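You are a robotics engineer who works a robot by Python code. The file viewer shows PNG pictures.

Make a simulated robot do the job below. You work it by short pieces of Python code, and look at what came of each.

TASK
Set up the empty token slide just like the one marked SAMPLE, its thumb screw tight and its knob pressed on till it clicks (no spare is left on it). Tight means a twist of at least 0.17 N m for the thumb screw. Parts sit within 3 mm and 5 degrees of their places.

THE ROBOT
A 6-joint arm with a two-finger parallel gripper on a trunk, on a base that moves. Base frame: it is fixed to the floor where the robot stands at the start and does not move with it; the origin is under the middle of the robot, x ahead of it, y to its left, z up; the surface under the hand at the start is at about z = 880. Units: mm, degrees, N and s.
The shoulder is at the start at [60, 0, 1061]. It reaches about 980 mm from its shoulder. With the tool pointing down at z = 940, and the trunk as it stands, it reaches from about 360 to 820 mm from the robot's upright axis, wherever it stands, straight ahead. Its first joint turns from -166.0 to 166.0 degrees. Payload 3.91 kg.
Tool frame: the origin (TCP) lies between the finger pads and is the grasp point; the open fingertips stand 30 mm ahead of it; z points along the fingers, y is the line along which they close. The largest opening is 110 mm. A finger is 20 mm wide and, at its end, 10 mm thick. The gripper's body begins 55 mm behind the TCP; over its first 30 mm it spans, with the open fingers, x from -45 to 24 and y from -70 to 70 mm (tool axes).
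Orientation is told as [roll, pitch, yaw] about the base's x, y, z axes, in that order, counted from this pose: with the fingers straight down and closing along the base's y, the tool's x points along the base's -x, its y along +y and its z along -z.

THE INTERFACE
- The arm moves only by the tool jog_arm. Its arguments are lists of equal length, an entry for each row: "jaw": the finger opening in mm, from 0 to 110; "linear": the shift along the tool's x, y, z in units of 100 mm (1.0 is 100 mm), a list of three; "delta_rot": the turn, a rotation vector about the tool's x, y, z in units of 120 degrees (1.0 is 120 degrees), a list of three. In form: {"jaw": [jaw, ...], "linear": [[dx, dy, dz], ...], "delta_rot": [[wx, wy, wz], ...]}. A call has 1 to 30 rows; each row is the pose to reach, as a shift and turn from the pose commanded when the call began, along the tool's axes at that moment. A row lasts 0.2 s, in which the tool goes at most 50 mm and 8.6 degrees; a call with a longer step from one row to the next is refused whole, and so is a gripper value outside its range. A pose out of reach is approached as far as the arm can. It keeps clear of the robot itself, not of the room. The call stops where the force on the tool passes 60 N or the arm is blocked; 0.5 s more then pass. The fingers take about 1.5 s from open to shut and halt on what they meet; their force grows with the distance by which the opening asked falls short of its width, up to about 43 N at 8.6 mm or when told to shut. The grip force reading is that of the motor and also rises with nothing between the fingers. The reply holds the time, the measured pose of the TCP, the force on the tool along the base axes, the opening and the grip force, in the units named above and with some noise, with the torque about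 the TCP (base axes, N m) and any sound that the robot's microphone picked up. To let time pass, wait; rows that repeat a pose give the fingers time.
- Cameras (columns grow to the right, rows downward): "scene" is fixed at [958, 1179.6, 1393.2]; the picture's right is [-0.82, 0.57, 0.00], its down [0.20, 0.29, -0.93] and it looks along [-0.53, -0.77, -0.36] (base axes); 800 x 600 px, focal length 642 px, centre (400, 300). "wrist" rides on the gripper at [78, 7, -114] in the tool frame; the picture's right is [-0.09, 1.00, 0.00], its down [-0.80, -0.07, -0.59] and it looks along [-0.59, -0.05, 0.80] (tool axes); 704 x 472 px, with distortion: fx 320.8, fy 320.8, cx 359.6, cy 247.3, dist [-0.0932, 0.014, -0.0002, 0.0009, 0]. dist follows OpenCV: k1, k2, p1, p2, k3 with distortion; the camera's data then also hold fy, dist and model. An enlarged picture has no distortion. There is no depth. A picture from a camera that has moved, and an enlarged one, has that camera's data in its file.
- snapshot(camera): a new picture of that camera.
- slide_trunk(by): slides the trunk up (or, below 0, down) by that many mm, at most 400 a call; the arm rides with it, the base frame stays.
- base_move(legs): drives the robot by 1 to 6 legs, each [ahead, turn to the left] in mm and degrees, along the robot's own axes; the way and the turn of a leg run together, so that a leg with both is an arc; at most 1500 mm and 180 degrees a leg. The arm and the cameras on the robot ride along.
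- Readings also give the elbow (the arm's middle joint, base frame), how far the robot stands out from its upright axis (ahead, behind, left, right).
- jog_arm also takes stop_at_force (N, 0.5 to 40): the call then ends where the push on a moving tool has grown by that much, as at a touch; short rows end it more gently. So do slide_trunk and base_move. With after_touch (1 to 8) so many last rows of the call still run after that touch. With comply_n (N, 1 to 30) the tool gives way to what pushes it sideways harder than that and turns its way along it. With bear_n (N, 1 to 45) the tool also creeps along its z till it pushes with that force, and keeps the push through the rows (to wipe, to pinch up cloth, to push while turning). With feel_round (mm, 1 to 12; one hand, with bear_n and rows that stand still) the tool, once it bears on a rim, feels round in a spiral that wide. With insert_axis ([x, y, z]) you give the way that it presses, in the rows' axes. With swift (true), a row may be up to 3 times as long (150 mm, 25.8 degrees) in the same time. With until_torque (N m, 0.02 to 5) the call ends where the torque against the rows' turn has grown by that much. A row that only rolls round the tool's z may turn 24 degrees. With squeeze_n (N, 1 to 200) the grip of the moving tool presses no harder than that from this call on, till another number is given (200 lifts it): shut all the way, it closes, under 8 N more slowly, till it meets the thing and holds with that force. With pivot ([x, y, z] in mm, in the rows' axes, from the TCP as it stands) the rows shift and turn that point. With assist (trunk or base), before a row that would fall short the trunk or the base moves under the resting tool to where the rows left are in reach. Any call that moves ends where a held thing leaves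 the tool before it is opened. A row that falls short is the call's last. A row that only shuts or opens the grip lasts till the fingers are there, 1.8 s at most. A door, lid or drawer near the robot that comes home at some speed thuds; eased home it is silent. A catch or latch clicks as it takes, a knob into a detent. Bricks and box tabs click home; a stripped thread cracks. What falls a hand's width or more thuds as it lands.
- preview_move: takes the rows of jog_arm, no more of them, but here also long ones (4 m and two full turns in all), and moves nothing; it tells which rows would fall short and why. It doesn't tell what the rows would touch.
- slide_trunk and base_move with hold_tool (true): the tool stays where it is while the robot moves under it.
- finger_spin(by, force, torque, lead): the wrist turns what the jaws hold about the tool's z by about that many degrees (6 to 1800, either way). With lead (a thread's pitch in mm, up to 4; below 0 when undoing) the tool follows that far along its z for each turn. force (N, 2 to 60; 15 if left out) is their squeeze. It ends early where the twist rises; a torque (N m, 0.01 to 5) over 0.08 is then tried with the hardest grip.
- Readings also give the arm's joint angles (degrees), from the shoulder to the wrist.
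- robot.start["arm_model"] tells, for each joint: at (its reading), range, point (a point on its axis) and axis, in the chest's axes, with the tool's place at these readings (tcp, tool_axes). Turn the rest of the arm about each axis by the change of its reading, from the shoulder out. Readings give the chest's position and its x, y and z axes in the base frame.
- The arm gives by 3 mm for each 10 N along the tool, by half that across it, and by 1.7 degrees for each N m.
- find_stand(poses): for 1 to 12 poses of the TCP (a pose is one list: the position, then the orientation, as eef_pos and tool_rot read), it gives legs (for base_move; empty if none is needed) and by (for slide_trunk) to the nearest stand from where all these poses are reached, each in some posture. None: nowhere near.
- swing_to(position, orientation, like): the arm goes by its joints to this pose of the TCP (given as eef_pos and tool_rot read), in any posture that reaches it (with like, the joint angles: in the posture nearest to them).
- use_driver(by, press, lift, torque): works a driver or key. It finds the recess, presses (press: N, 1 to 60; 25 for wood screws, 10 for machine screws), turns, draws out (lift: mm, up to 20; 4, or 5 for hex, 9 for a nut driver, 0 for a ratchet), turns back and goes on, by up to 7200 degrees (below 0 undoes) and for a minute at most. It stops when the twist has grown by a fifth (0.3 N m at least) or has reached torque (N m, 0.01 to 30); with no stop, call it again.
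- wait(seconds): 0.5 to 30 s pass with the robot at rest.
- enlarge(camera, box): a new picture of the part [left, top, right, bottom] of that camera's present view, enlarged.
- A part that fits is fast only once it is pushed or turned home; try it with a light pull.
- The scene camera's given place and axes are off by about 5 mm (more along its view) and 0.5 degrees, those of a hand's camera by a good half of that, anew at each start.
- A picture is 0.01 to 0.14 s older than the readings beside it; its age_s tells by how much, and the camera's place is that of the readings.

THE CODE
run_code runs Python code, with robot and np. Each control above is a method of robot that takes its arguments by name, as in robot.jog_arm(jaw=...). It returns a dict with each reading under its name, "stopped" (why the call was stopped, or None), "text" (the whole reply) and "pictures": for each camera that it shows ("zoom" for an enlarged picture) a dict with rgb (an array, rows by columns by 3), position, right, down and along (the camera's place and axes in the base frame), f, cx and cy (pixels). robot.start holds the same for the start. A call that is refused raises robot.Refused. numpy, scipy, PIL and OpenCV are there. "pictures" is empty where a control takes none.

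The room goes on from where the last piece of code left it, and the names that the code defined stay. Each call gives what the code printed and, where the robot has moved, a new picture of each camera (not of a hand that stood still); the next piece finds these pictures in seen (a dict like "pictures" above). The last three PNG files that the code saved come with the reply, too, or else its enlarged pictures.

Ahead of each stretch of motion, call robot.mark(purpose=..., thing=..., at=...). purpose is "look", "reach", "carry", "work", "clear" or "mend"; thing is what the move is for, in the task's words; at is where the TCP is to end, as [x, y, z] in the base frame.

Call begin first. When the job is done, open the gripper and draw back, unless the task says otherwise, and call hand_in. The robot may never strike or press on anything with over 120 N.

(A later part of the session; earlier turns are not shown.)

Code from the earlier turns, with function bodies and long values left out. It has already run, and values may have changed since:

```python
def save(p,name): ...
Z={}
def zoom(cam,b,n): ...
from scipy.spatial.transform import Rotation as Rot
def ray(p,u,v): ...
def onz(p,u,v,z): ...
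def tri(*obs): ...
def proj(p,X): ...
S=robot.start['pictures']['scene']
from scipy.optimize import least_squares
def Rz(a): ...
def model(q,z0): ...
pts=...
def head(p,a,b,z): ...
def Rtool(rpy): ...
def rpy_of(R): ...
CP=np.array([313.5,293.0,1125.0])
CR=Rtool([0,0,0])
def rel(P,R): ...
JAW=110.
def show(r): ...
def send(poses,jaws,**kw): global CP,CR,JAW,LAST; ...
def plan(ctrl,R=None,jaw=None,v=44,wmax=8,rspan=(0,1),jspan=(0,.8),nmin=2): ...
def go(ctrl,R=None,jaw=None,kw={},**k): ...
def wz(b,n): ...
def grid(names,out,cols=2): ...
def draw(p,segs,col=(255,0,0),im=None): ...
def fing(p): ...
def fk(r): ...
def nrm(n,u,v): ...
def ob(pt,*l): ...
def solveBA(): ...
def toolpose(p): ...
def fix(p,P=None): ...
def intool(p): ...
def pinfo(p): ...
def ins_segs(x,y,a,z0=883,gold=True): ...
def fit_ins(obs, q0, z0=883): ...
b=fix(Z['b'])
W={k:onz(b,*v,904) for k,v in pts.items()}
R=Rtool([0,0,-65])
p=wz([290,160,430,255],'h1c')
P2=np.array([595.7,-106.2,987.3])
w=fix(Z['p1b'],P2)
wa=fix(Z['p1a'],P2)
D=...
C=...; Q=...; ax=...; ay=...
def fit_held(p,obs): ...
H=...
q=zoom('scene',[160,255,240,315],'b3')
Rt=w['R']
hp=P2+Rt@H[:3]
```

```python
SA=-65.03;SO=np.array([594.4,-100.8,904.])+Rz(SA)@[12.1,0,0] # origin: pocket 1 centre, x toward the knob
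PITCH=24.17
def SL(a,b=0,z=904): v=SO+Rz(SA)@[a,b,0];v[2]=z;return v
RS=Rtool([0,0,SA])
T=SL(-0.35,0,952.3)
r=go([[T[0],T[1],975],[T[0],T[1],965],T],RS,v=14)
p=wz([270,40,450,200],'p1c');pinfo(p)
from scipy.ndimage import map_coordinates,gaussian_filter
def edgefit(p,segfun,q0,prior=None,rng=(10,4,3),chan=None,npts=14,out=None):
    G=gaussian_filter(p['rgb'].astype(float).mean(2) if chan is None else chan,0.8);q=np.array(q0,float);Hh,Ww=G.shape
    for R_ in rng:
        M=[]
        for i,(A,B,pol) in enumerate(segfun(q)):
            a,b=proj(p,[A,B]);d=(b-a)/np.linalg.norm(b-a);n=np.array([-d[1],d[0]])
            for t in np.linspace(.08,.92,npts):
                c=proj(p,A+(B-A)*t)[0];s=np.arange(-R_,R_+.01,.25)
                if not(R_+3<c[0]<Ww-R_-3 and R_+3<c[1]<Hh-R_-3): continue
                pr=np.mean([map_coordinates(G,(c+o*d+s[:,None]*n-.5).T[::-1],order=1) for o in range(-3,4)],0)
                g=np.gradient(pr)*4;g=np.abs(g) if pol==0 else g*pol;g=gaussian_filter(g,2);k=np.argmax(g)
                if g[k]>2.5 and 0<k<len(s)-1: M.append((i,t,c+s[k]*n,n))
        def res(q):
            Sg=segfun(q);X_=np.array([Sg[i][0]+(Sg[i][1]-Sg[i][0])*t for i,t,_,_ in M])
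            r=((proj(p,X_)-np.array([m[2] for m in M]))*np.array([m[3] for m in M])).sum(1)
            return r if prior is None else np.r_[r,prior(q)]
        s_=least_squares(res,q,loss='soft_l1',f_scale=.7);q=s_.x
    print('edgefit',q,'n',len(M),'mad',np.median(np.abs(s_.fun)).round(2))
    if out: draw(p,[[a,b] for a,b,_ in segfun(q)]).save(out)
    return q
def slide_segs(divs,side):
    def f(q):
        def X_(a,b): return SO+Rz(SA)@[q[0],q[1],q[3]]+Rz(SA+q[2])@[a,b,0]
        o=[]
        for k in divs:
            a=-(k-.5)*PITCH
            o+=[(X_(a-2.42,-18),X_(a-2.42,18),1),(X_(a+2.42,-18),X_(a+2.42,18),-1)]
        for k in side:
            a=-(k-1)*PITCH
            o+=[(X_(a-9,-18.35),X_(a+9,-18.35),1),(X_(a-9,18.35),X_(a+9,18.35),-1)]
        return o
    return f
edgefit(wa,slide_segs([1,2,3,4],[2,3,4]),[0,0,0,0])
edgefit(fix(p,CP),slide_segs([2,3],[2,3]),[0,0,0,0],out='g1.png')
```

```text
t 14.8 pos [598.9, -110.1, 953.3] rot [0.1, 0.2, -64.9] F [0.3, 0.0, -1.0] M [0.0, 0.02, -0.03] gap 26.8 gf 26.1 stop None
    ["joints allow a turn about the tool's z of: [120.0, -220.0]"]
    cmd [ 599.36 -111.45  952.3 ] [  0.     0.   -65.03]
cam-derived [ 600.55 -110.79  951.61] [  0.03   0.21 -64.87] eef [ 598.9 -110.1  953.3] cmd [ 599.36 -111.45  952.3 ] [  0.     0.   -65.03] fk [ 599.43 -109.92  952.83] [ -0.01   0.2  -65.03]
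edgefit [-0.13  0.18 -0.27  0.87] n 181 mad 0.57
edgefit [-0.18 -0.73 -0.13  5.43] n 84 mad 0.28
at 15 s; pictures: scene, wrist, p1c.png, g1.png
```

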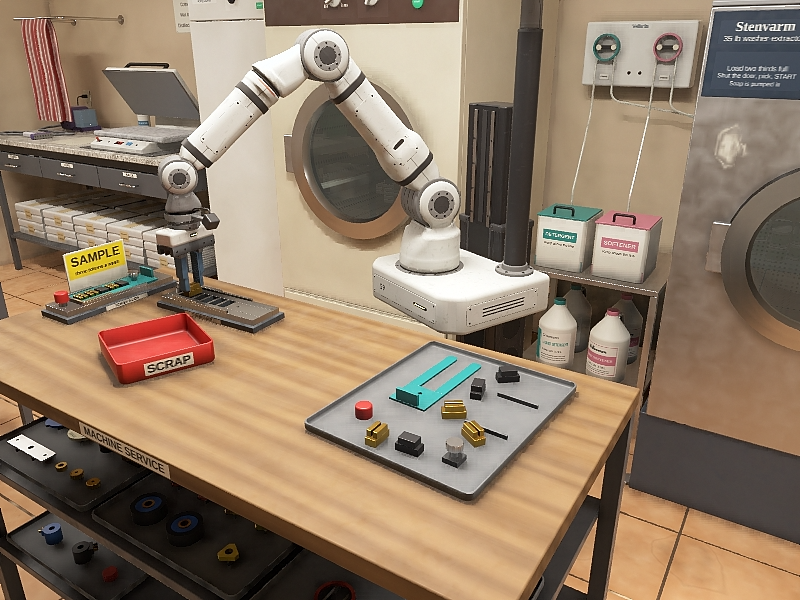

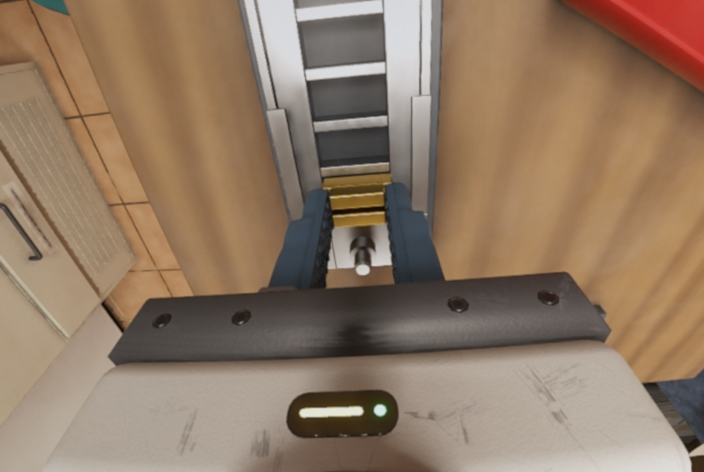

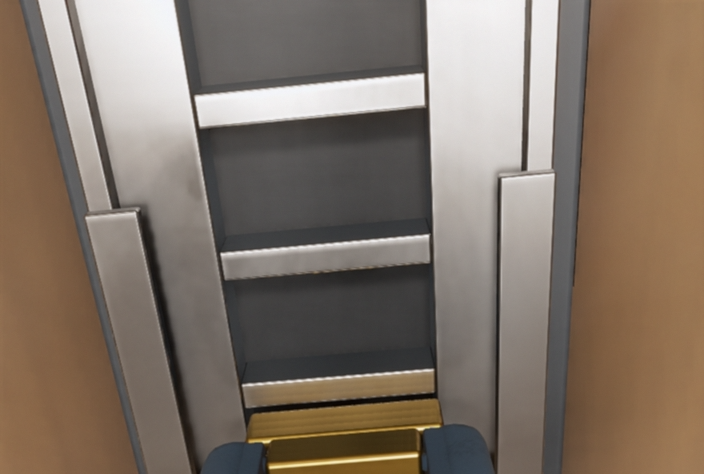

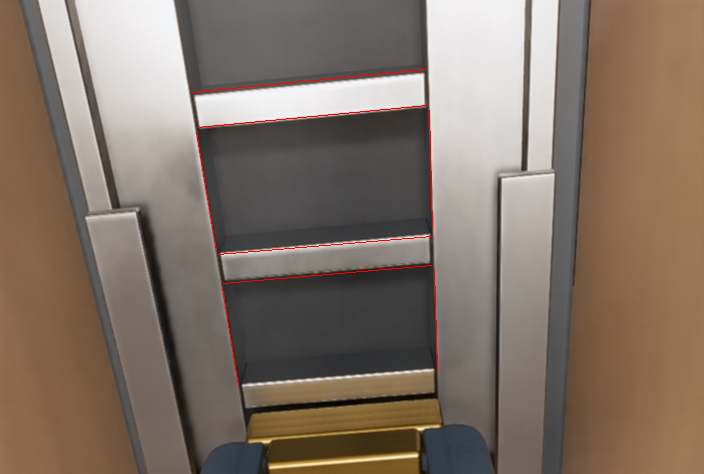

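```python
def slide_segs2(divs,side,dz=0):
    def f(q):
        def X_(a,b): return SO+Rz(SA)@[q[0],q[1],dz]+Rz(SA+q[2])@[a,b,0]
        o=[];pit,hw,ht=q[3:6] if len(q)>3 else DIM
        for k in divs:
            a=-(k-.5)*pit
            o+=[(X_(a-ht,-18),X_(a-ht,18),1),(X_(a+ht,-18),X_(a+ht,18),-1)]
        for k in side:
            a=-(k-1)*pit
            o+=[(X_(a-9,-hw),X_(a+9,-hw),1),(X_(a-9,hw),X_(a+9,hw),-1)]
        return o
    return f
for dz in(0,1):
    edgefit(wa,slide_segs2([1,2,3],[2,3],dz),[0,0,0,24.17,18.6,2.4])
    edgefit(fix(Z['p1c'],CP),slide_segs2([1,2,3],[2,3],dz),[1,0,0,24.17,18.6,2.4],rng=(6,3,3),out='g1.png')
t=intool(Z['h1c'])
for uv,z in [((169,96),44.7),((509,67),44.7),((162,146),32.7),((515,112),32.7),((199,187),22.7),((477,164),22.7),((223,339),22.7),((483,319),22.7)]: print(onz(t,*uv,z))
q=zoom('scene',[170,275,230,320],'b3')
wz([300,135,420,215],'h1d')
```

```text
edgefit [ 0.15 -0.03 -0.05 24.24 18.96  2.41] n 140 mad 0.22
Traceback (most recent call last):
  File "code19", line 15, in <module>
    edgefit(fix(Z['p1c'],CP),slide_segs2([1,2,3],[2,3],dz),[1,0,0,24.17,18.6,2.4],rng=(6,3,3),out='g1.png')
    ~~~~~~~^^^^^^^^^^^^^^^^^^^^^^^^^^^^^^^^^^^^^^^^^^^^^^^^^^^^^^^^^^^^^^^^^^^^^^^^^^^^^^^^^^^^^^^^^^^^^^^^
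  File "code18", line 25, in edgefit
    s_=least_squares(res,q,loss='soft_l1',f_scale=.7);q=s_.x
  File "code18", line 23, in res
    r=((proj(p,X_)-np.array([m[2] for m in M]))*np.array([m[3] for m in M])).sum(1)
        ~~~~^^^^^^
  File "code4", line 20, in proj
    X=np.atleast_2d(X)-np.array(p['position'])
      ~~~~~~~~~~~~~~~~^~~~~~~~~~~~~~~~~~~~~~~~
ValueError: operands could not be broadcast together with shapes (1,0) (3,)
at 15 s; pictures: none, as the robot has not moved
```

```python
w=fix(Z['p1c'],CP)
def loc(v): return Rz(SA).T@(v-SO)
for uv in [(245,408),(434,392),(433,368),(242,385),(224,280),(429,262),(198,128),(425,106)]: print(loc(onz(w,*uv,904)))
for dz in(0,1,2):
    edgefit(wa,slide_segs2([1,2,3],[2,3],dz),[0,0,0,24.17,18.9,2.4])
    edgefit(w,slide_segs2([1,2,3],[2,3],dz),[2,-.7,0,24.17,18.9,2.4],rng=(8,3,3),out='g1.png')
t=intool(Z['h1c'])
for uv,z in [((169,96),44.7),((509,67),44.7),((162,146),32.7),((515,112),32.7),((199,187),22.7),((477,164),22.7),((223,339),22.7),((483,319),22.7)]: print(onz(t,*uv,z))
q=zoom('scene',[170,275,230,320],'b3')
wz([300,135,420,215],'h1d')
```

```text
[ -8.72 -19.47   0.  ]
[-8.82 17.29  0.  ]
[-13.64  17.25   0.  ]
[-13.42 -19.31   0.  ]
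[-33.18 -19.38   0.  ]
[-33.12  17.19   0.  ]
[-57.45 -19.47   0.  ]
[-57.4   17.41   0.  ]
edgefit [ 0.15 -0.03 -0.04 24.24 18.95  2.41] n 140 mad 0.22
edgefit [ 0.98 -1.02 -0.14 24.25 19.02  2.39] n 140 mad 0.03
edgefit [-0.29  0.   -0.05 24.11 18.86  2.4 ] n 140 mad 0.24
edgefit [ 17.43 -81.35  -0.12  58.29  18.9    2.42] n 28 mad 0.0
edgefit [-0.71  0.03 -0.05 24.   18.76  2.38] n 140 mad 0.23
Traceback (most recent call last):
  File "code20", line 6, in <module>
    edgefit(w,slide_segs2([1,2,3],[2,3],dz),[2,-.7,0,24.17,18.9,2.4],rng=(8,3,3),out='g1.png')
    ~~~~~~~^^^^^^^^^^^^^^^^^^^^^^^^^^^^^^^^^^^^^^^^^^^^^^^^^^^^^^^^^^^^^^^^^^^^^^^^^^^^^^^^^^^
  File "code18", line 25, in edgefit
    s_=least_squares(res,q,loss='soft_l1',f_scale=.7);q=s_.x
  File "code18", line 23, in res
    r=((proj(p,X_)-np.array([m[2] for m in M]))*np.array([m[3] for m in M])).sum(1)
        ~~~~^^^^^^
  File "code4", line 20, in proj
    X=np.atleast_2d(X)-np.array(p['position'])
      ~~~~~~~~~~~~~~~~^~~~~~~~~~~~~~~~~~~~~~~~
ValueError: operands could not be broadcast together with shapes (1,0) (3,)
at 15 s; pictures: g1.png
```

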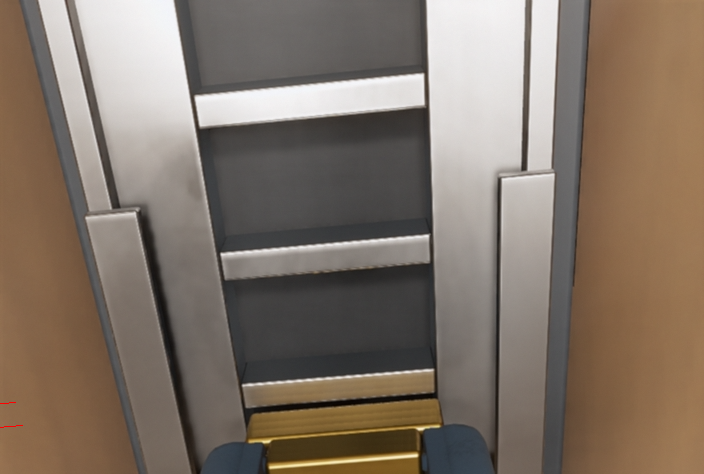

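```python
DIM=(24.24,19.0,2.4);PITCH=24.24;SA=-65.1
def off(a,b): return Rz(SA)@[a,b,0]
def at(P,z): return np.array([P[0],P[1],z])
T=CP+off(.85,-.8)
r=send([(at(T,z),RS) for z in(951.3,949.5,946,942,938,936,934.5)],[JAW]*7,stop_at_force=4)
p=wz([270,80,450,240],'p1d');pinfo(p)
q=zoom('scene',[170,275,230,320],'b3')
```

```text
t 16.8 pos [599.6, -111.6, 939.2] rot [0.0, 0.1, -64.9] F [0.7, 0.2, 1.4] M [0.03, 0.02, 0.04] gap 26.8 gf 24.8 stop stopped in row 7: the force on the tool changed by as much as was asked; the commanded pose now lies on the row's line, as far along as the tool got
    ["joints allow a turn about the tool's z of: [120.0, -220.0]", "stopped in row 7: the force on the tool changed by as much as was asked; the commanded pose now lies on the row's line, as far along as the tool got"]
    cmd [ 599.6 -111.6  939.2] [  0.     0.   -65.03]
cam-derived [ 600.33 -111.74  936.75] [  0.     0.11 -64.77] eef [ 599.6 -111.6  939.2] cmd [ 599.6 -111.6  939.2] [  0.     0.   -65.03] fk [ 599.46 -111.23  938.28] [ -0.04   0.13 -64.97]
at 17 s; pictures: scene, wrist, p1d.png, b3.png
```

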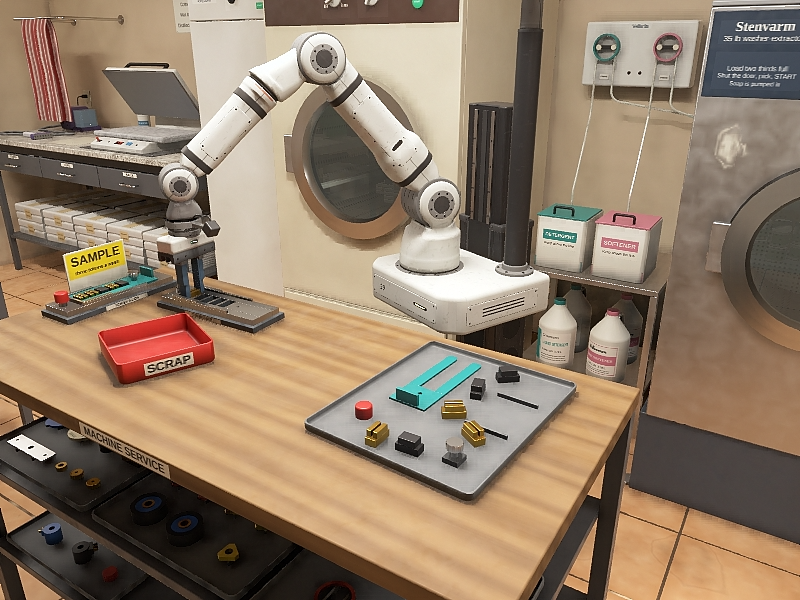

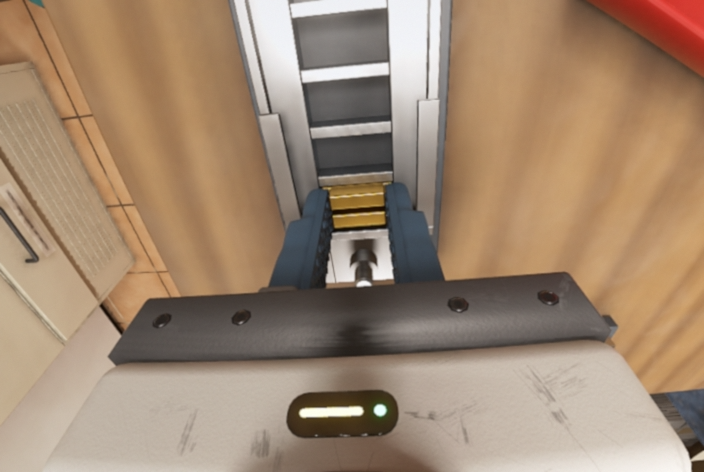

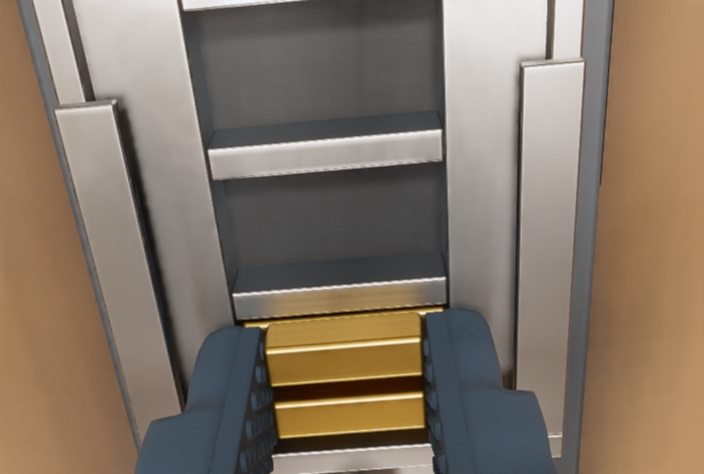

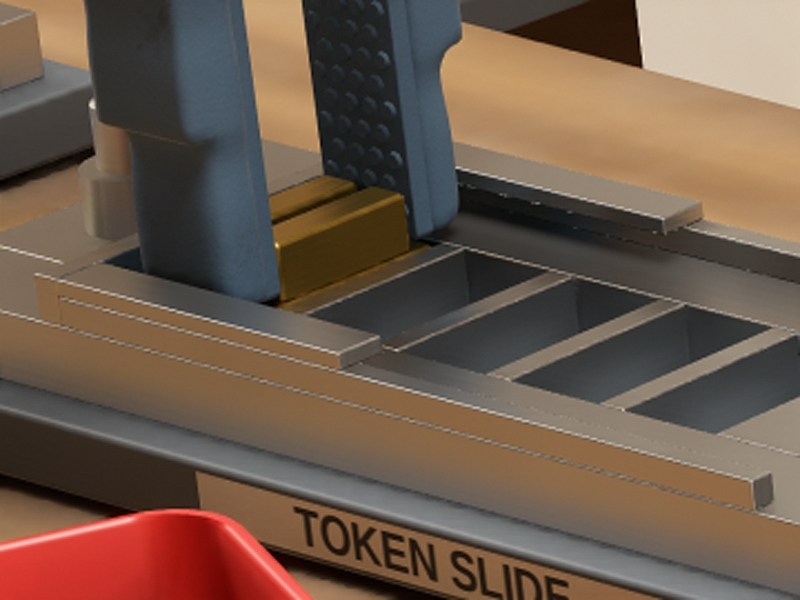

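```python
CP=at(T,938.0);T1=T.copy()
s=fix(Z['c3'])
gA=fit_ins([(s,(18,9,0),(244,466)),(s,(-18,9,0),(356,369)),(s,(18,-9,0),(159,436)),(s,(18,-9,12),(157,378)),(s,(18,9,12),(243,407)),(s,(-18,9,12),(356,311)),(s,(13.5,-9,22),(170,316)),(s,(13.5,9,22),(255,345)),(s,(-13.5,9,22),(341,272)),(s,(-13.5,-9,22),(257,245))],[550,530,23])
kA=fit_ins([(s,tuple(l),tuple(u)) for l,u in zip([(-13.5,9,22),(13.5,9,22),(13.5,-9,22),(-13.5,-9,22),(-18,9,12),(18,9,12),(18,-9,12),(-18,9,0),(18,9,0),(18,-9,0)]*np.array([-1,1,1]),[(421,377),(561,422),(611,372),(475,327),(398,421),(584,482),(634,430),(399,479),(584,543),(633,489)])],[530,578,-65])
robot.mark(purpose='clear',thing='gold token insert',at=list(at(CP,975)))
r=send([(CP,CR)],[33])
robot.mark(purpose='reach',thing='second gold token insert',at=[gA[0],gA[1],927])
r=go([at(CP,1010),at(CP,1040),[gA[0],gA[1]-60,1030],at(gA,1020),at(gA,960)],Rtool([0,0,gA[2]-90]),jaw=43,jspan=(.1,.6))
p=wz([280,120,440,230],'g2');pinfo(p)
draw(fix(p),ins_segs(*gA)).save('g1.png')
```

```text
fit [554.63 533.73  23.89] maxerr 3.2
fit [532.04 579.11 -64.99] maxerr 2.2
t 17.6 pos [599.7, -111.6, 938.9] rot [0.0, 0.1, -64.9] F [0.1, -0.5, -0.4] M [-0.03, -0.04, -0.01] gap 32.6 gf 0.1 stop None
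    ['mean force: [-0.11, 0.33, 0.36]', "joints allow a turn about the tool's z of: [120.0, -220.0]"]
    cmd [ 598.99 -112.56  938.  ] [  0.     0.   -65.03]
t 22.2 pos [554.9, 534.6, 959.0] rot [0.0, -0.1, -66.1] F [0.3, 0.1, 0.6] M [-0.03, -0.02, -0.03] gap 43.9 gf 0.0 stop None
    ["joints allow a turn about the tool's z of: [60.0, -280.0]"]
    cmd [554.63 533.73 960.  ] [  0.     0.   -66.11]
cam-derived [554.9  534.61 959.16] [  0.02  -0.12 -65.97] eef [554.9 534.6 959. ] cmd [554.63 533.73 960.  ] [  0.     0.   -66.11] fk [554.76 533.84 960.77] [  0.04  -0.09 -66.07]
at 22 s; pictures: scene, wrist, g2.png, g1.png
```

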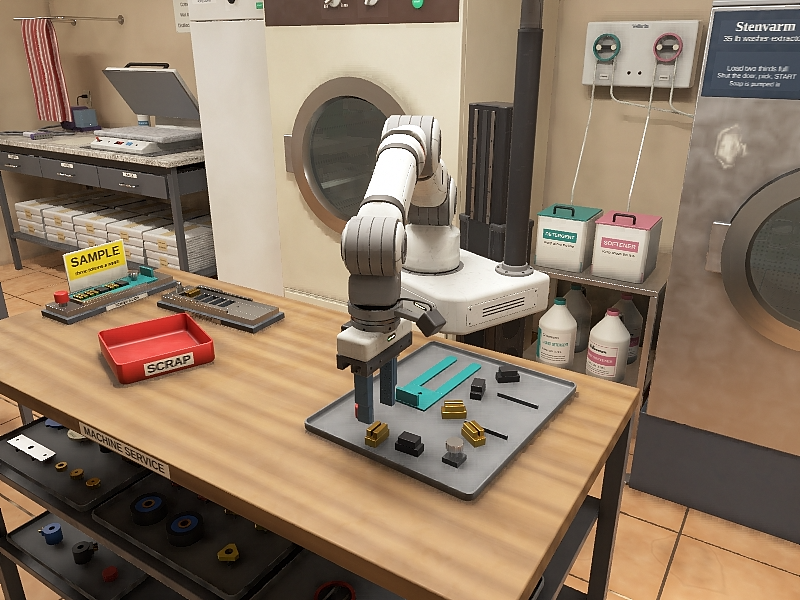

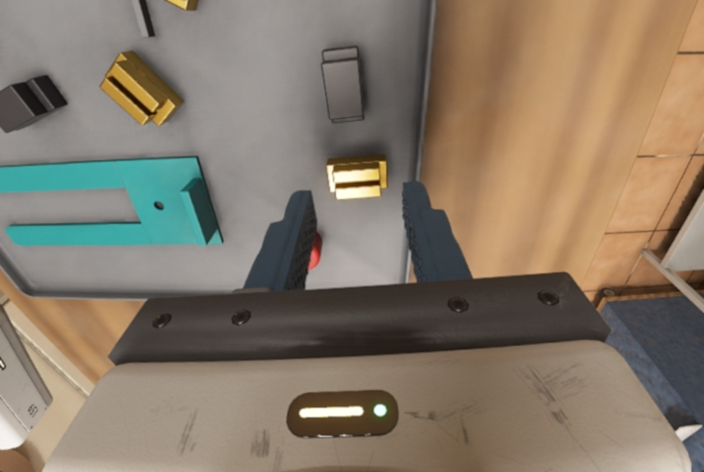

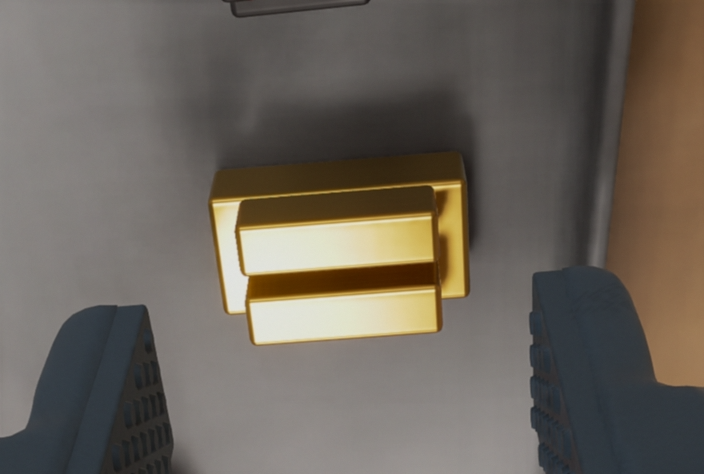

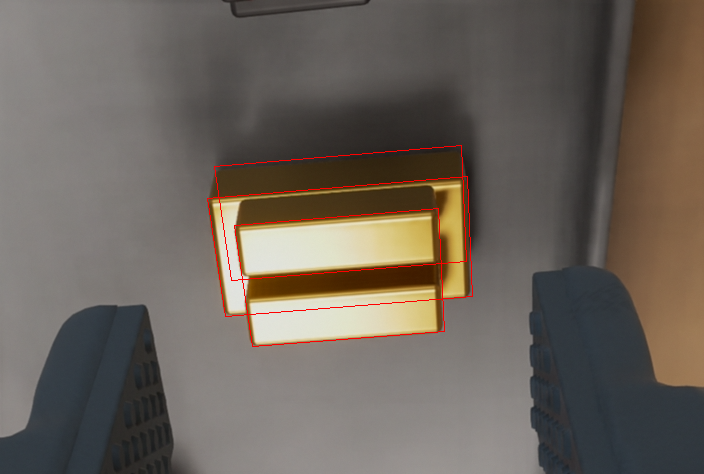

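```python
wz([90,140,250,260],'fk1');wz([0,140,160,260],'fk2');wz([280,35,410,130],'kA1')
r=go([at(gA,927.2)],v=16)
r=send([(CP,CR)],[19])
p=wz([290,160,430,255],'h2');pinfo(p)
grid(['fk1','fk2'],'g1.png')
```

```text
t 23.2 pos [553.5, 535.1, 926.9] rot [-0.1, -0.1, -66.1] F [-0.2, -0.1, 0.6] M [-0.01, -0.02, -0.02] gap 43.9 gf 0.0 stop None
    ["joints allow a turn about the tool's z of: [60.0, -280.0]"]
    cmd [554.63 533.73 927.2 ] [  0.     0.   -66.11]
t 24.7 pos [553.5, 534.7, 927.4] rot [-0.1, -0.1, -66.1] F [0.5, -0.5, 0.7] M [-0.02, 0.02, -0.01] gap 26.6 gf 25.2 stop None
    ['mean force: [-0.08, 0.01, 0.8]', "joints allow a turn about the tool's z of: [60.0, -280.0]"]
    cmd [554.63 533.73 927.2 ] [  0.     0.   -66.11]
cam-derived [554.43 537.14 926.8 ] [ -0.01  -0.22 -65.89] eef [553.5 534.7 927.4] cmd [554.63 533.73 927.2 ] [  0.     0.   -66.11] fk [553.71 534.59 927.71] [ -0.06  -0.12 -66.07]
at 25 s; pictures: scene, wrist, kA1.png, h2.png, g1.png
```

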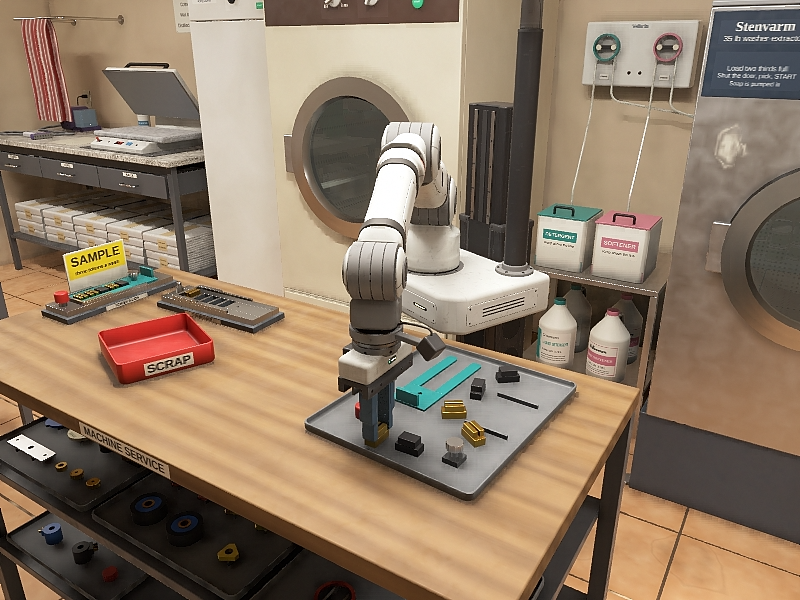

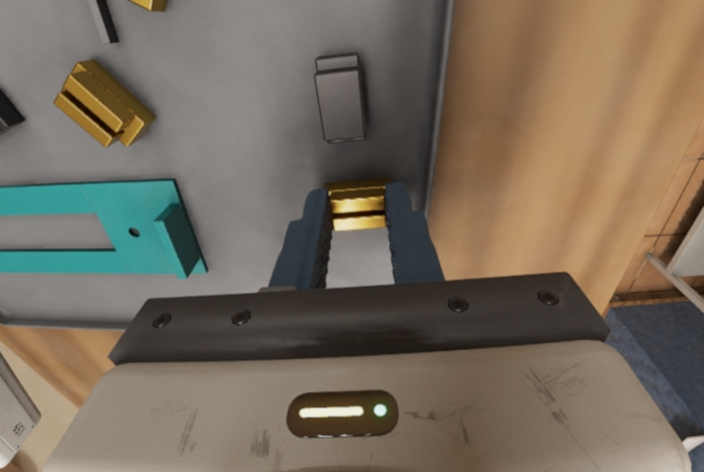

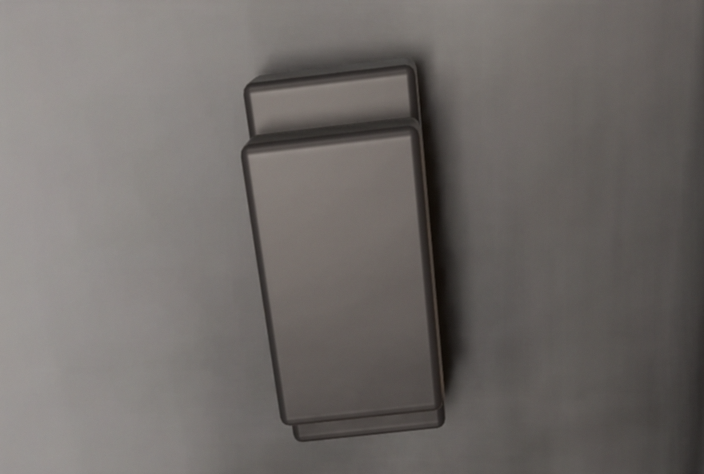

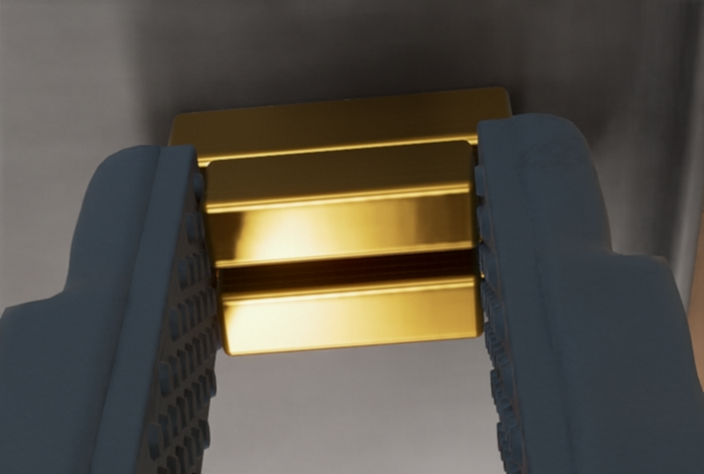

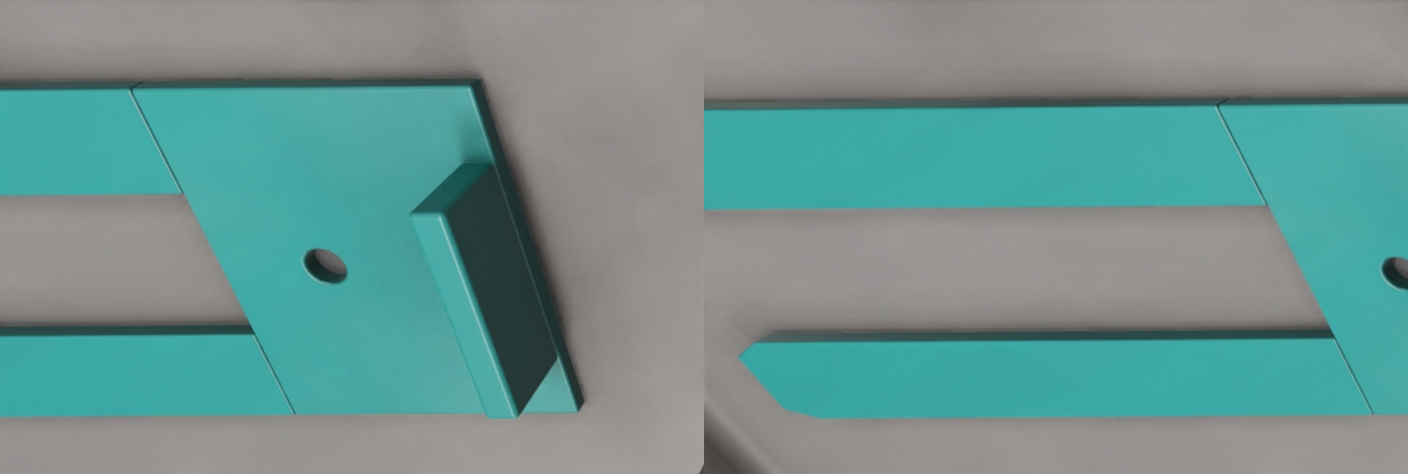

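```python
HC=[(-18,9,0),(18,9,0),(-13.5,9,22),(13.5,9,22),(-13.5,-9,22),(13.5,-9,22)]
H=fit_held(Z['h2'],list(zip(HC,[(174,114),(506,85),(203,206),(477,183),(226,357),(484,336)])))
def carry(k,H,thing,z=953):
    T=SL(-(k-1)*PITCH+.1+H[0],-.3-H[1],z)
    robot.mark(purpose='carry',thing=thing,at=list(at(T,938)))
    d=(T-CP);d[2]=0;d/=np.linalg.norm(d)
    a,j=plan([at(CP,1010),at(CP+30*d,1030),at(T-60*d,1030),at(T,1030),at(T,1000),at(T,z+5)],RS,rspan=(.1,.85))
    return send(a+[(T,RS)],j+[JAW])
def slide_fit(p,divs,side,P=None):
    w=fix(p,CP if P is None else P);G=gaussian_filter(p['rgb'].astype(float).mean(2),1.5);best=None
    f=slide_segs2(divs,side)
    for a in np.arange(-4,4.1,.4):
      for b in np.arange(-4,4.1,.4):
        sc=0
        for A,B,pol in f([a,b,0]):
            uv=proj(w,A+(B-A)*np.linspace(.15,.85,5)[:,None]);d=uv[-1]-uv[0];d/=np.linalg.norm(d);n=np.array([-d[1],d[0]])
            sc+=pol*np.clip(map_coordinates(G,(uv+2*n).T[::-1],order=1,mode='nearest')-map_coordinates(G,(uv-2*n).T[::-1],order=1,mode='nearest'),-60,60).sum()
        if best is None or sc>best[0]: best=(sc,a,b)
    return w,edgefit(w,f,[best[1],best[2],0],rng=(4,3),out='g1.png')
def need(w,q,k,H):
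    e=np.array([q[0],q[1],0])+Rz(q[2])@[-(k-1)*PITCH,0,0]-loc(w['P']+w['R']@H[:3])
    print('need shift',e,'yaw',SA+q[2]-(rpy_of(w['R'])[2]-H[4]));return e
r=carry(2,H,'second gold token insert')
p=wz([265,10,455,220],'p2');pinfo(p)
w,q=slide_fit(p,[3,4],[3,4]);e=need(w,q,2,H)
wz([290,160,430,255],'h2b')
```

```text
held bottom centre [-2.62 -0.01 45.21 -0.13 -0.2 ] err 2.7
t 29.2 pos [586.9, -88.3, 953.8] rot [0.0, -0.1, -65.1] F [-0.4, -0.1, -1.0] M [-0.03, -0.02, 0.03] gap 26.6 gf 25.1 stop None
    ["joints allow a turn about the tool's z of: [110.0, -220.0]"]
    cmd [587.98 -87.62 953.  ] [  0.     0.   -65.03]
cam-derived [588.25 -87.62 952.62] [  0.07  -0.1  -64.91] eef [586.9 -88.3 953.8] cmd [587.98 -87.62 953.  ] [  0.     0.   -65.03] fk [587.29 -88.01 954.04] [  0.07  -0.05 -65.  ]
edgefit [ 0.2   0.33 -0.09] n 112 mad 0.25
need shift [ 0.02  0.6  -3.79] yaw -0.4731547843460788
at 29 s; pictures: scene, wrist, p2.png, g1.png, h2b.png
```

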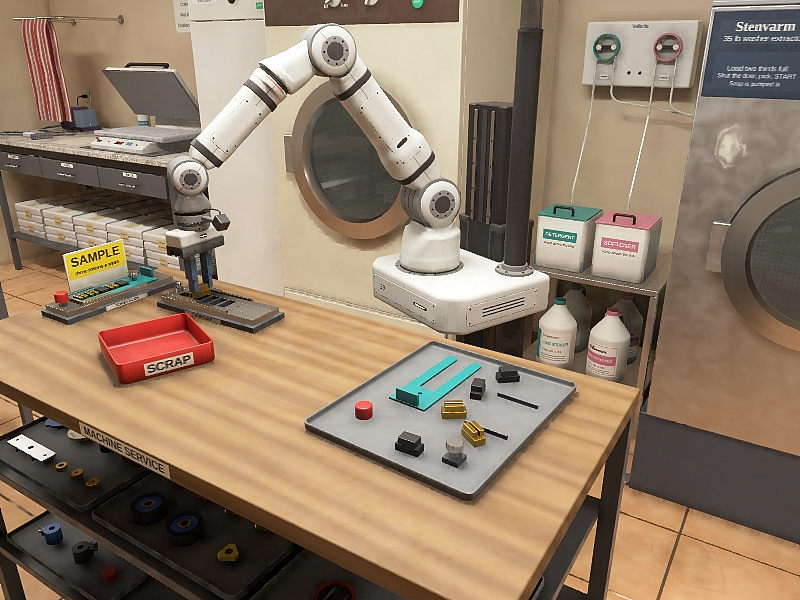

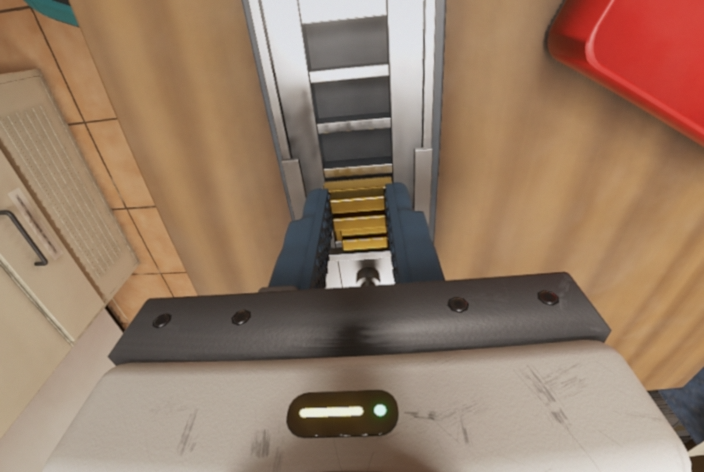

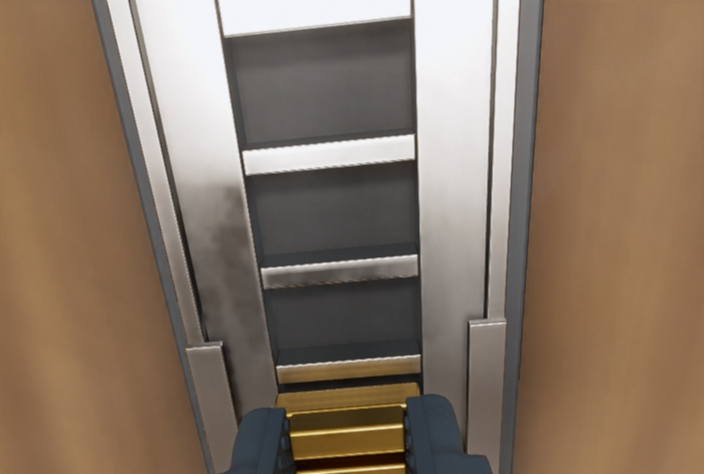

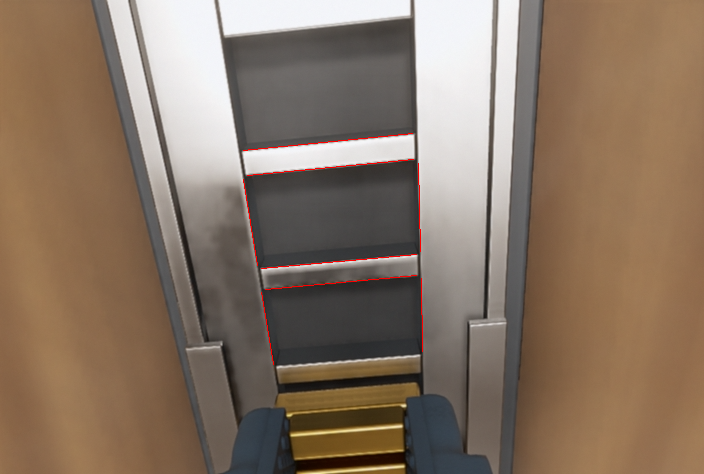

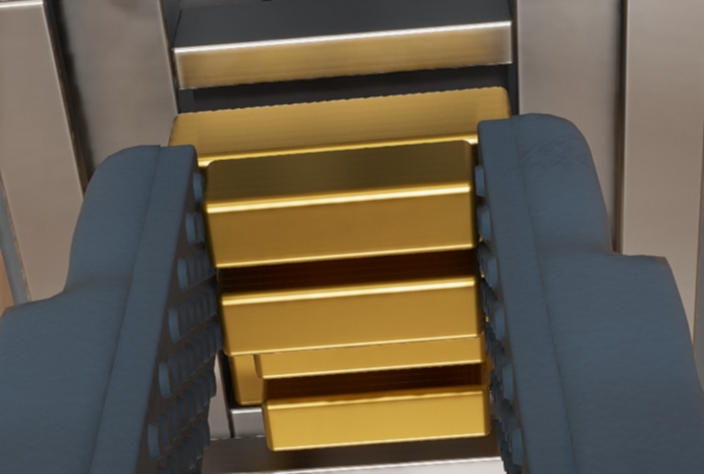

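```python
def seat(e,dyaw=0):
    global CP,CR
    T=CP+off(e[0]*.9,e[1]*.9);R=Rz(dyaw)@CR
    r=send([(at(T,z),R) for z in(951.3,948,944,940,937,935)],[JAW]*6,stop_at_force=4)
    p=wz([270,80,450,240],'pd');pinfo(p)
    z=np.mean([r['eef_pos'][2],toolpose(p)[0][2],fk(r)[0][2]-.6,fk(r)[0][2]-.6])
    if r['stopped']: CP=at(T,z-.3);CR=R
    print('z',z);zoom('scene',[175,275,235,320],'b3');return z
z=seat(e,-.3)
```

```text
t 31.2 pos [588.8, -87.5, 937.4] rot [0.1, -0.2, -65.5] F [-0.1, 0.2, -0.3] M [-0.03, 0.05, 0.01] gap 26.6 gf 25.3 stop stopped in row 6: the force on the tool changed by as much as was asked; the commanded pose now lies on the row's line, as far along as the tool got
    ["joints allow a turn about the tool's z of: [110.0, -220.0]", "stopped in row 6: the force on the tool changed by as much as was asked; the commanded pose now lies on the row's line, as far along as the tool got"]
    cmd [588.8 -87.5 937.4] [  0.1  -0.2 -65.5]
cam-derived [590.06 -86.92 937.3 ] [  0.03  -0.15 -65.5 ] eef [588.8 -87.5 937.4] cmd [588.8 -87.5 937.4] [  0.1  -0.2 -65.5] fk [588.23 -87.49 937.63] [ -0.05  -0.05 -65.53]
z 937.191917403832
at 31 s; pictures: scene, wrist, pd.png, b3.png
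```

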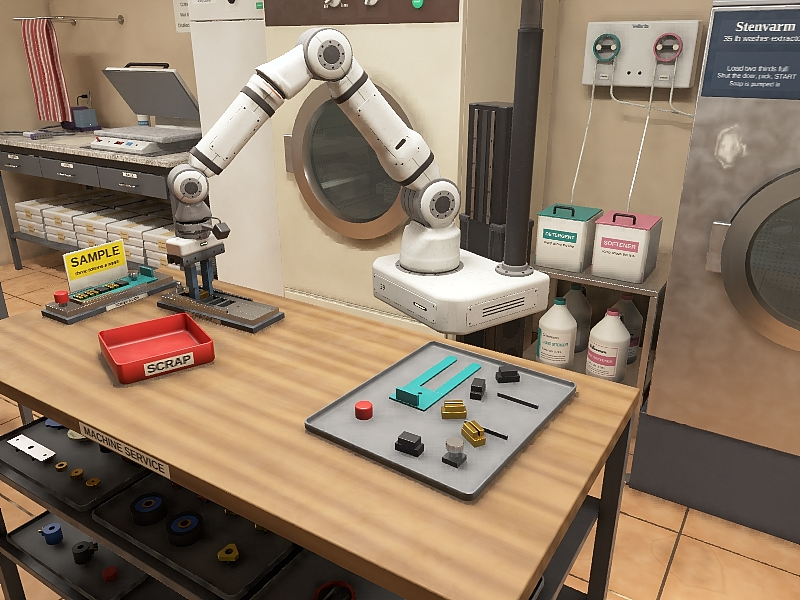

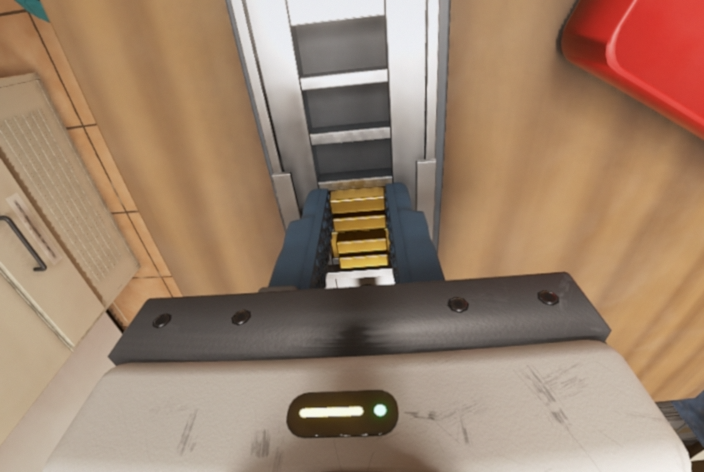

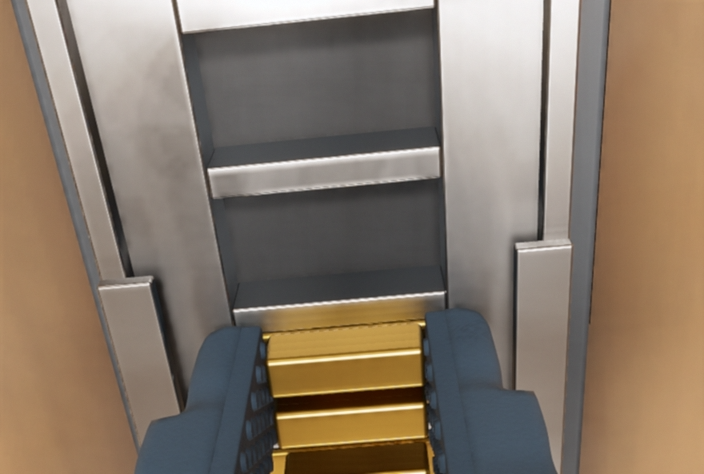

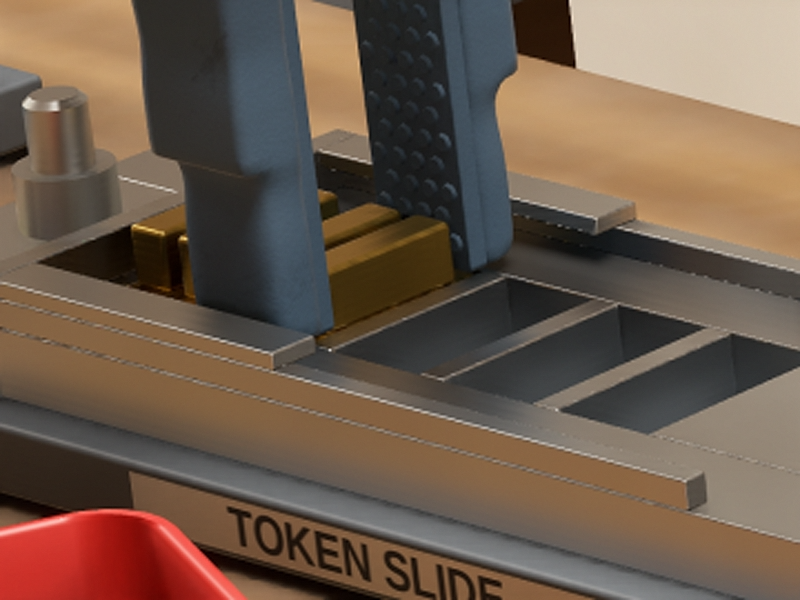

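```python
s=fix(Z['sh1b'])
kB=fit_ins([(s,(13.5,-9,22),(143,139)),(s,(13.5,9,22),(296,162)),(s,(-13.5,9,22),(341,58)),(s,(-13.5,-9,22),(194,36)),(s,(18,-9,12),(131,233)),(s,(18,9,12),(284,257)),(s,(18,-9,0),(129,320)),(s,(18,9,0),(281,344))],[352,515,37])
def unchanged(g,ref=S):
    now=robot.snapshot(camera='scene')['pictures']['scene'];u,v=proj(fix(S),[g[0],g[1],895])[0].astype(int)
    d=np.abs(now['rgb'][v-10:v+10,u-10:u+10].astype(float)-ref['rgb'][v-10:v+10,u-10:u+10]).mean();print('diff',d);return d<12
def fetch(g,yaw,prev,thing,z=927.2,jaw=43):
    assert unchanged(g)
    robot.mark(purpose='clear',thing=prev,at=list(at(CP,975)))
    send([(CP,CR)],[33])
    robot.mark(purpose='reach',thing=thing,at=[g[0],g[1],z])
    T=at(g,z);d=(T-CP);d[2]=0;d/=np.linalg.norm(d);R=Rtool([0,0,yaw])
    a,j=plan([at(CP,1000),at(CP,1030),at(T-60*d,1030),at(T,1020),at(T,990),at(T,z+6)],R,jaw=jaw,jspan=(.1,.6),rspan=(.08,.85))
    return send(a+[(T,R)],j+[jaw])
r=fetch(kB,kB[2]-90,'second gold token insert','first black blank insert')
p=wz([290,160,430,255],'h3');pinfo(p)
```

```text
fit [356.73 517.15  37.07] maxerr 4.1
diff 1.4233333333333333
t 31.7 pos [589.0, -87.5, 937.1] rot [0.0, -0.2, -65.5] F [-0.2, 0.9, -0.7] M [0.01, 0.0, -0.01] gap 32.8 gf 0.1 stop None
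    ['mean force: [0.03, -0.3, 0.75]', "joints allow a turn about the tool's z of: [110.0, -220.0]"]
    cmd [588.48 -87.41 936.89] [  0.     0.   -65.33]
t 36.3 pos [357.0, 517.6, 927.1] rot [0.0, 0.0, -52.7] F [-0.8, 0.0, 0.0] M [0.04, -0.02, -0.04] gap 42.6 gf 0.1 stop None
    ["joints allow a turn about the tool's z of: [60.0, -280.0]"]
    cmd [356.73 517.15 927.2 ] [  0.     0.   -52.93]
cam-derived [356.71 517.15 926.69] [  0.1    0.15 -52.58] eef [357.  517.6 927.1] cmd [356.73 517.15 927.2 ] [  0.     0.   -52.93] fk [357.39 517.07 926.65] [  0.09   0.04 -52.7 ]
at 36 s; pictures: scene, wrist, h3.png
```

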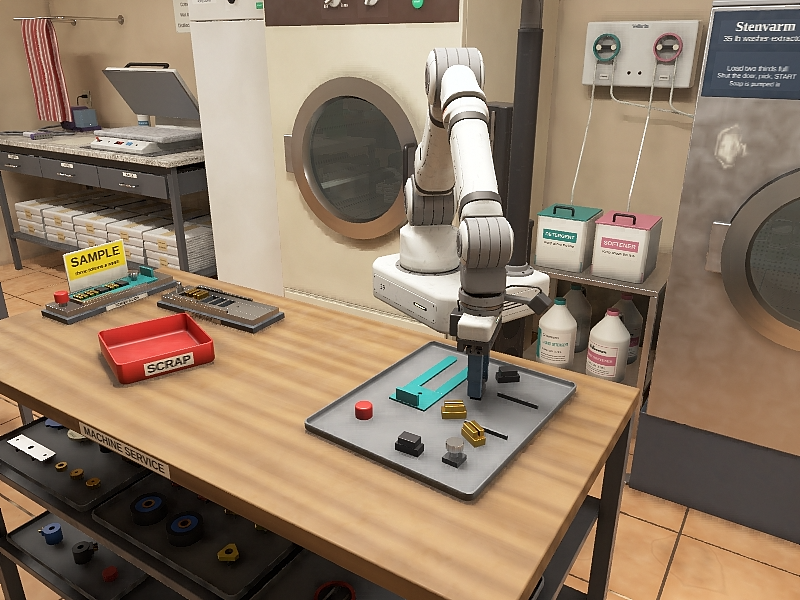

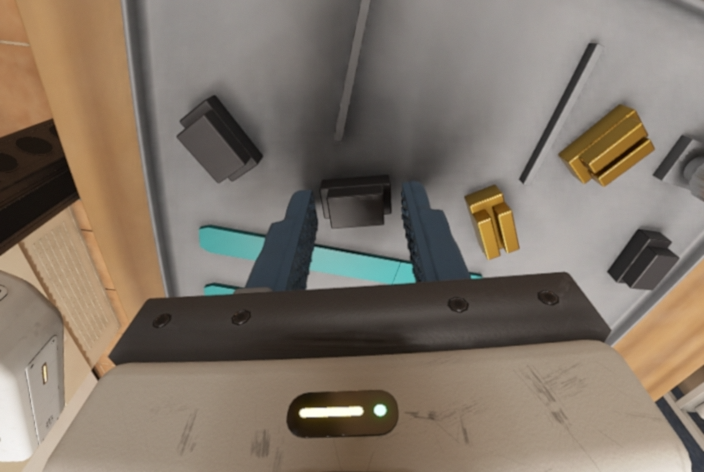

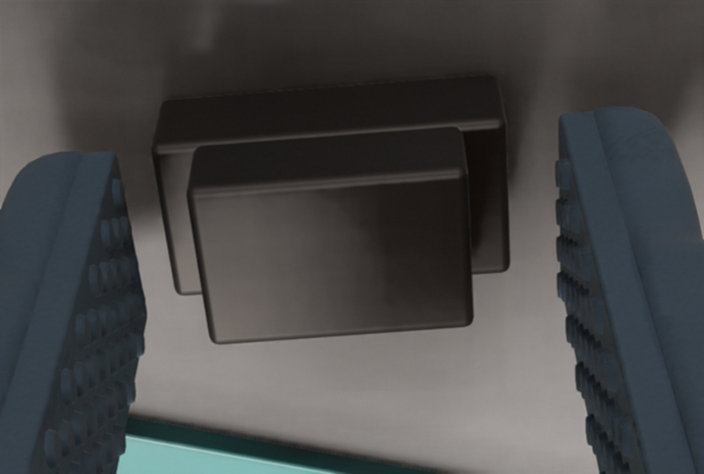

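```python
wz([545,85,675,205],'gC1')
r=send([(CP,CR)],[19])
assert 25<r['finger_gap']<28.5
H=np.array([-.8,0,45,0,0])
r=carry(3,H,'first black blank insert')
p=wz([265,0,455,220],'p3');pinfo(p)
w,q=slide_fit(p,[3,4],[4,5]);e=need(w,q,3,H)
wz([290,160,430,255],'h3b')
```

```text
t 37.8 pos [357.2, 517.7, 927.4] rot [0.0, 0.1, -52.7] F [0.8, -0.8, -0.1] M [0.0, 0.01, 0.04] gap 25.9 gf 25.3 stop None
    ['mean force: [0.02, 0.07, -0.1]', "joints allow a turn about the tool's z of: [60.0, -280.0]"]
    cmd [356.73 517.15 927.2 ] [  0.     0.   -52.93]
t 42.2 pos [580.1, -67.7, 953.1] rot [0.1, 0.0, -65.2] F [0.0, -0.3, 0.2] M [0.04, -0.04, 0.0] gap 25.9 gf 25.4 stop None
    ["joints allow a turn about the tool's z of: [110.0, -230.0]"]
    cmd [578.53 -67.29 953.  ] [  0.     0.   -65.03]
cam-derived [579.8  -67.47 952.39] [  0.14  -0.01 -65.06] eef [580.1 -67.7 953.1] cmd [578.53 -67.29 953.  ] [  0.     0.   -65.03] fk [579.79 -67.02 953.37] [  0.02   0.07 -65.17]
edgefit [ 0.21 -1.37 -0.04] n 112 mad 0.02
need shift [ 0.1  -1.15 -4.  ] yaw -0.07344411709524934
at 42 s; pictures: scene, wrist, p3.png, g1.png, h3b.png
```

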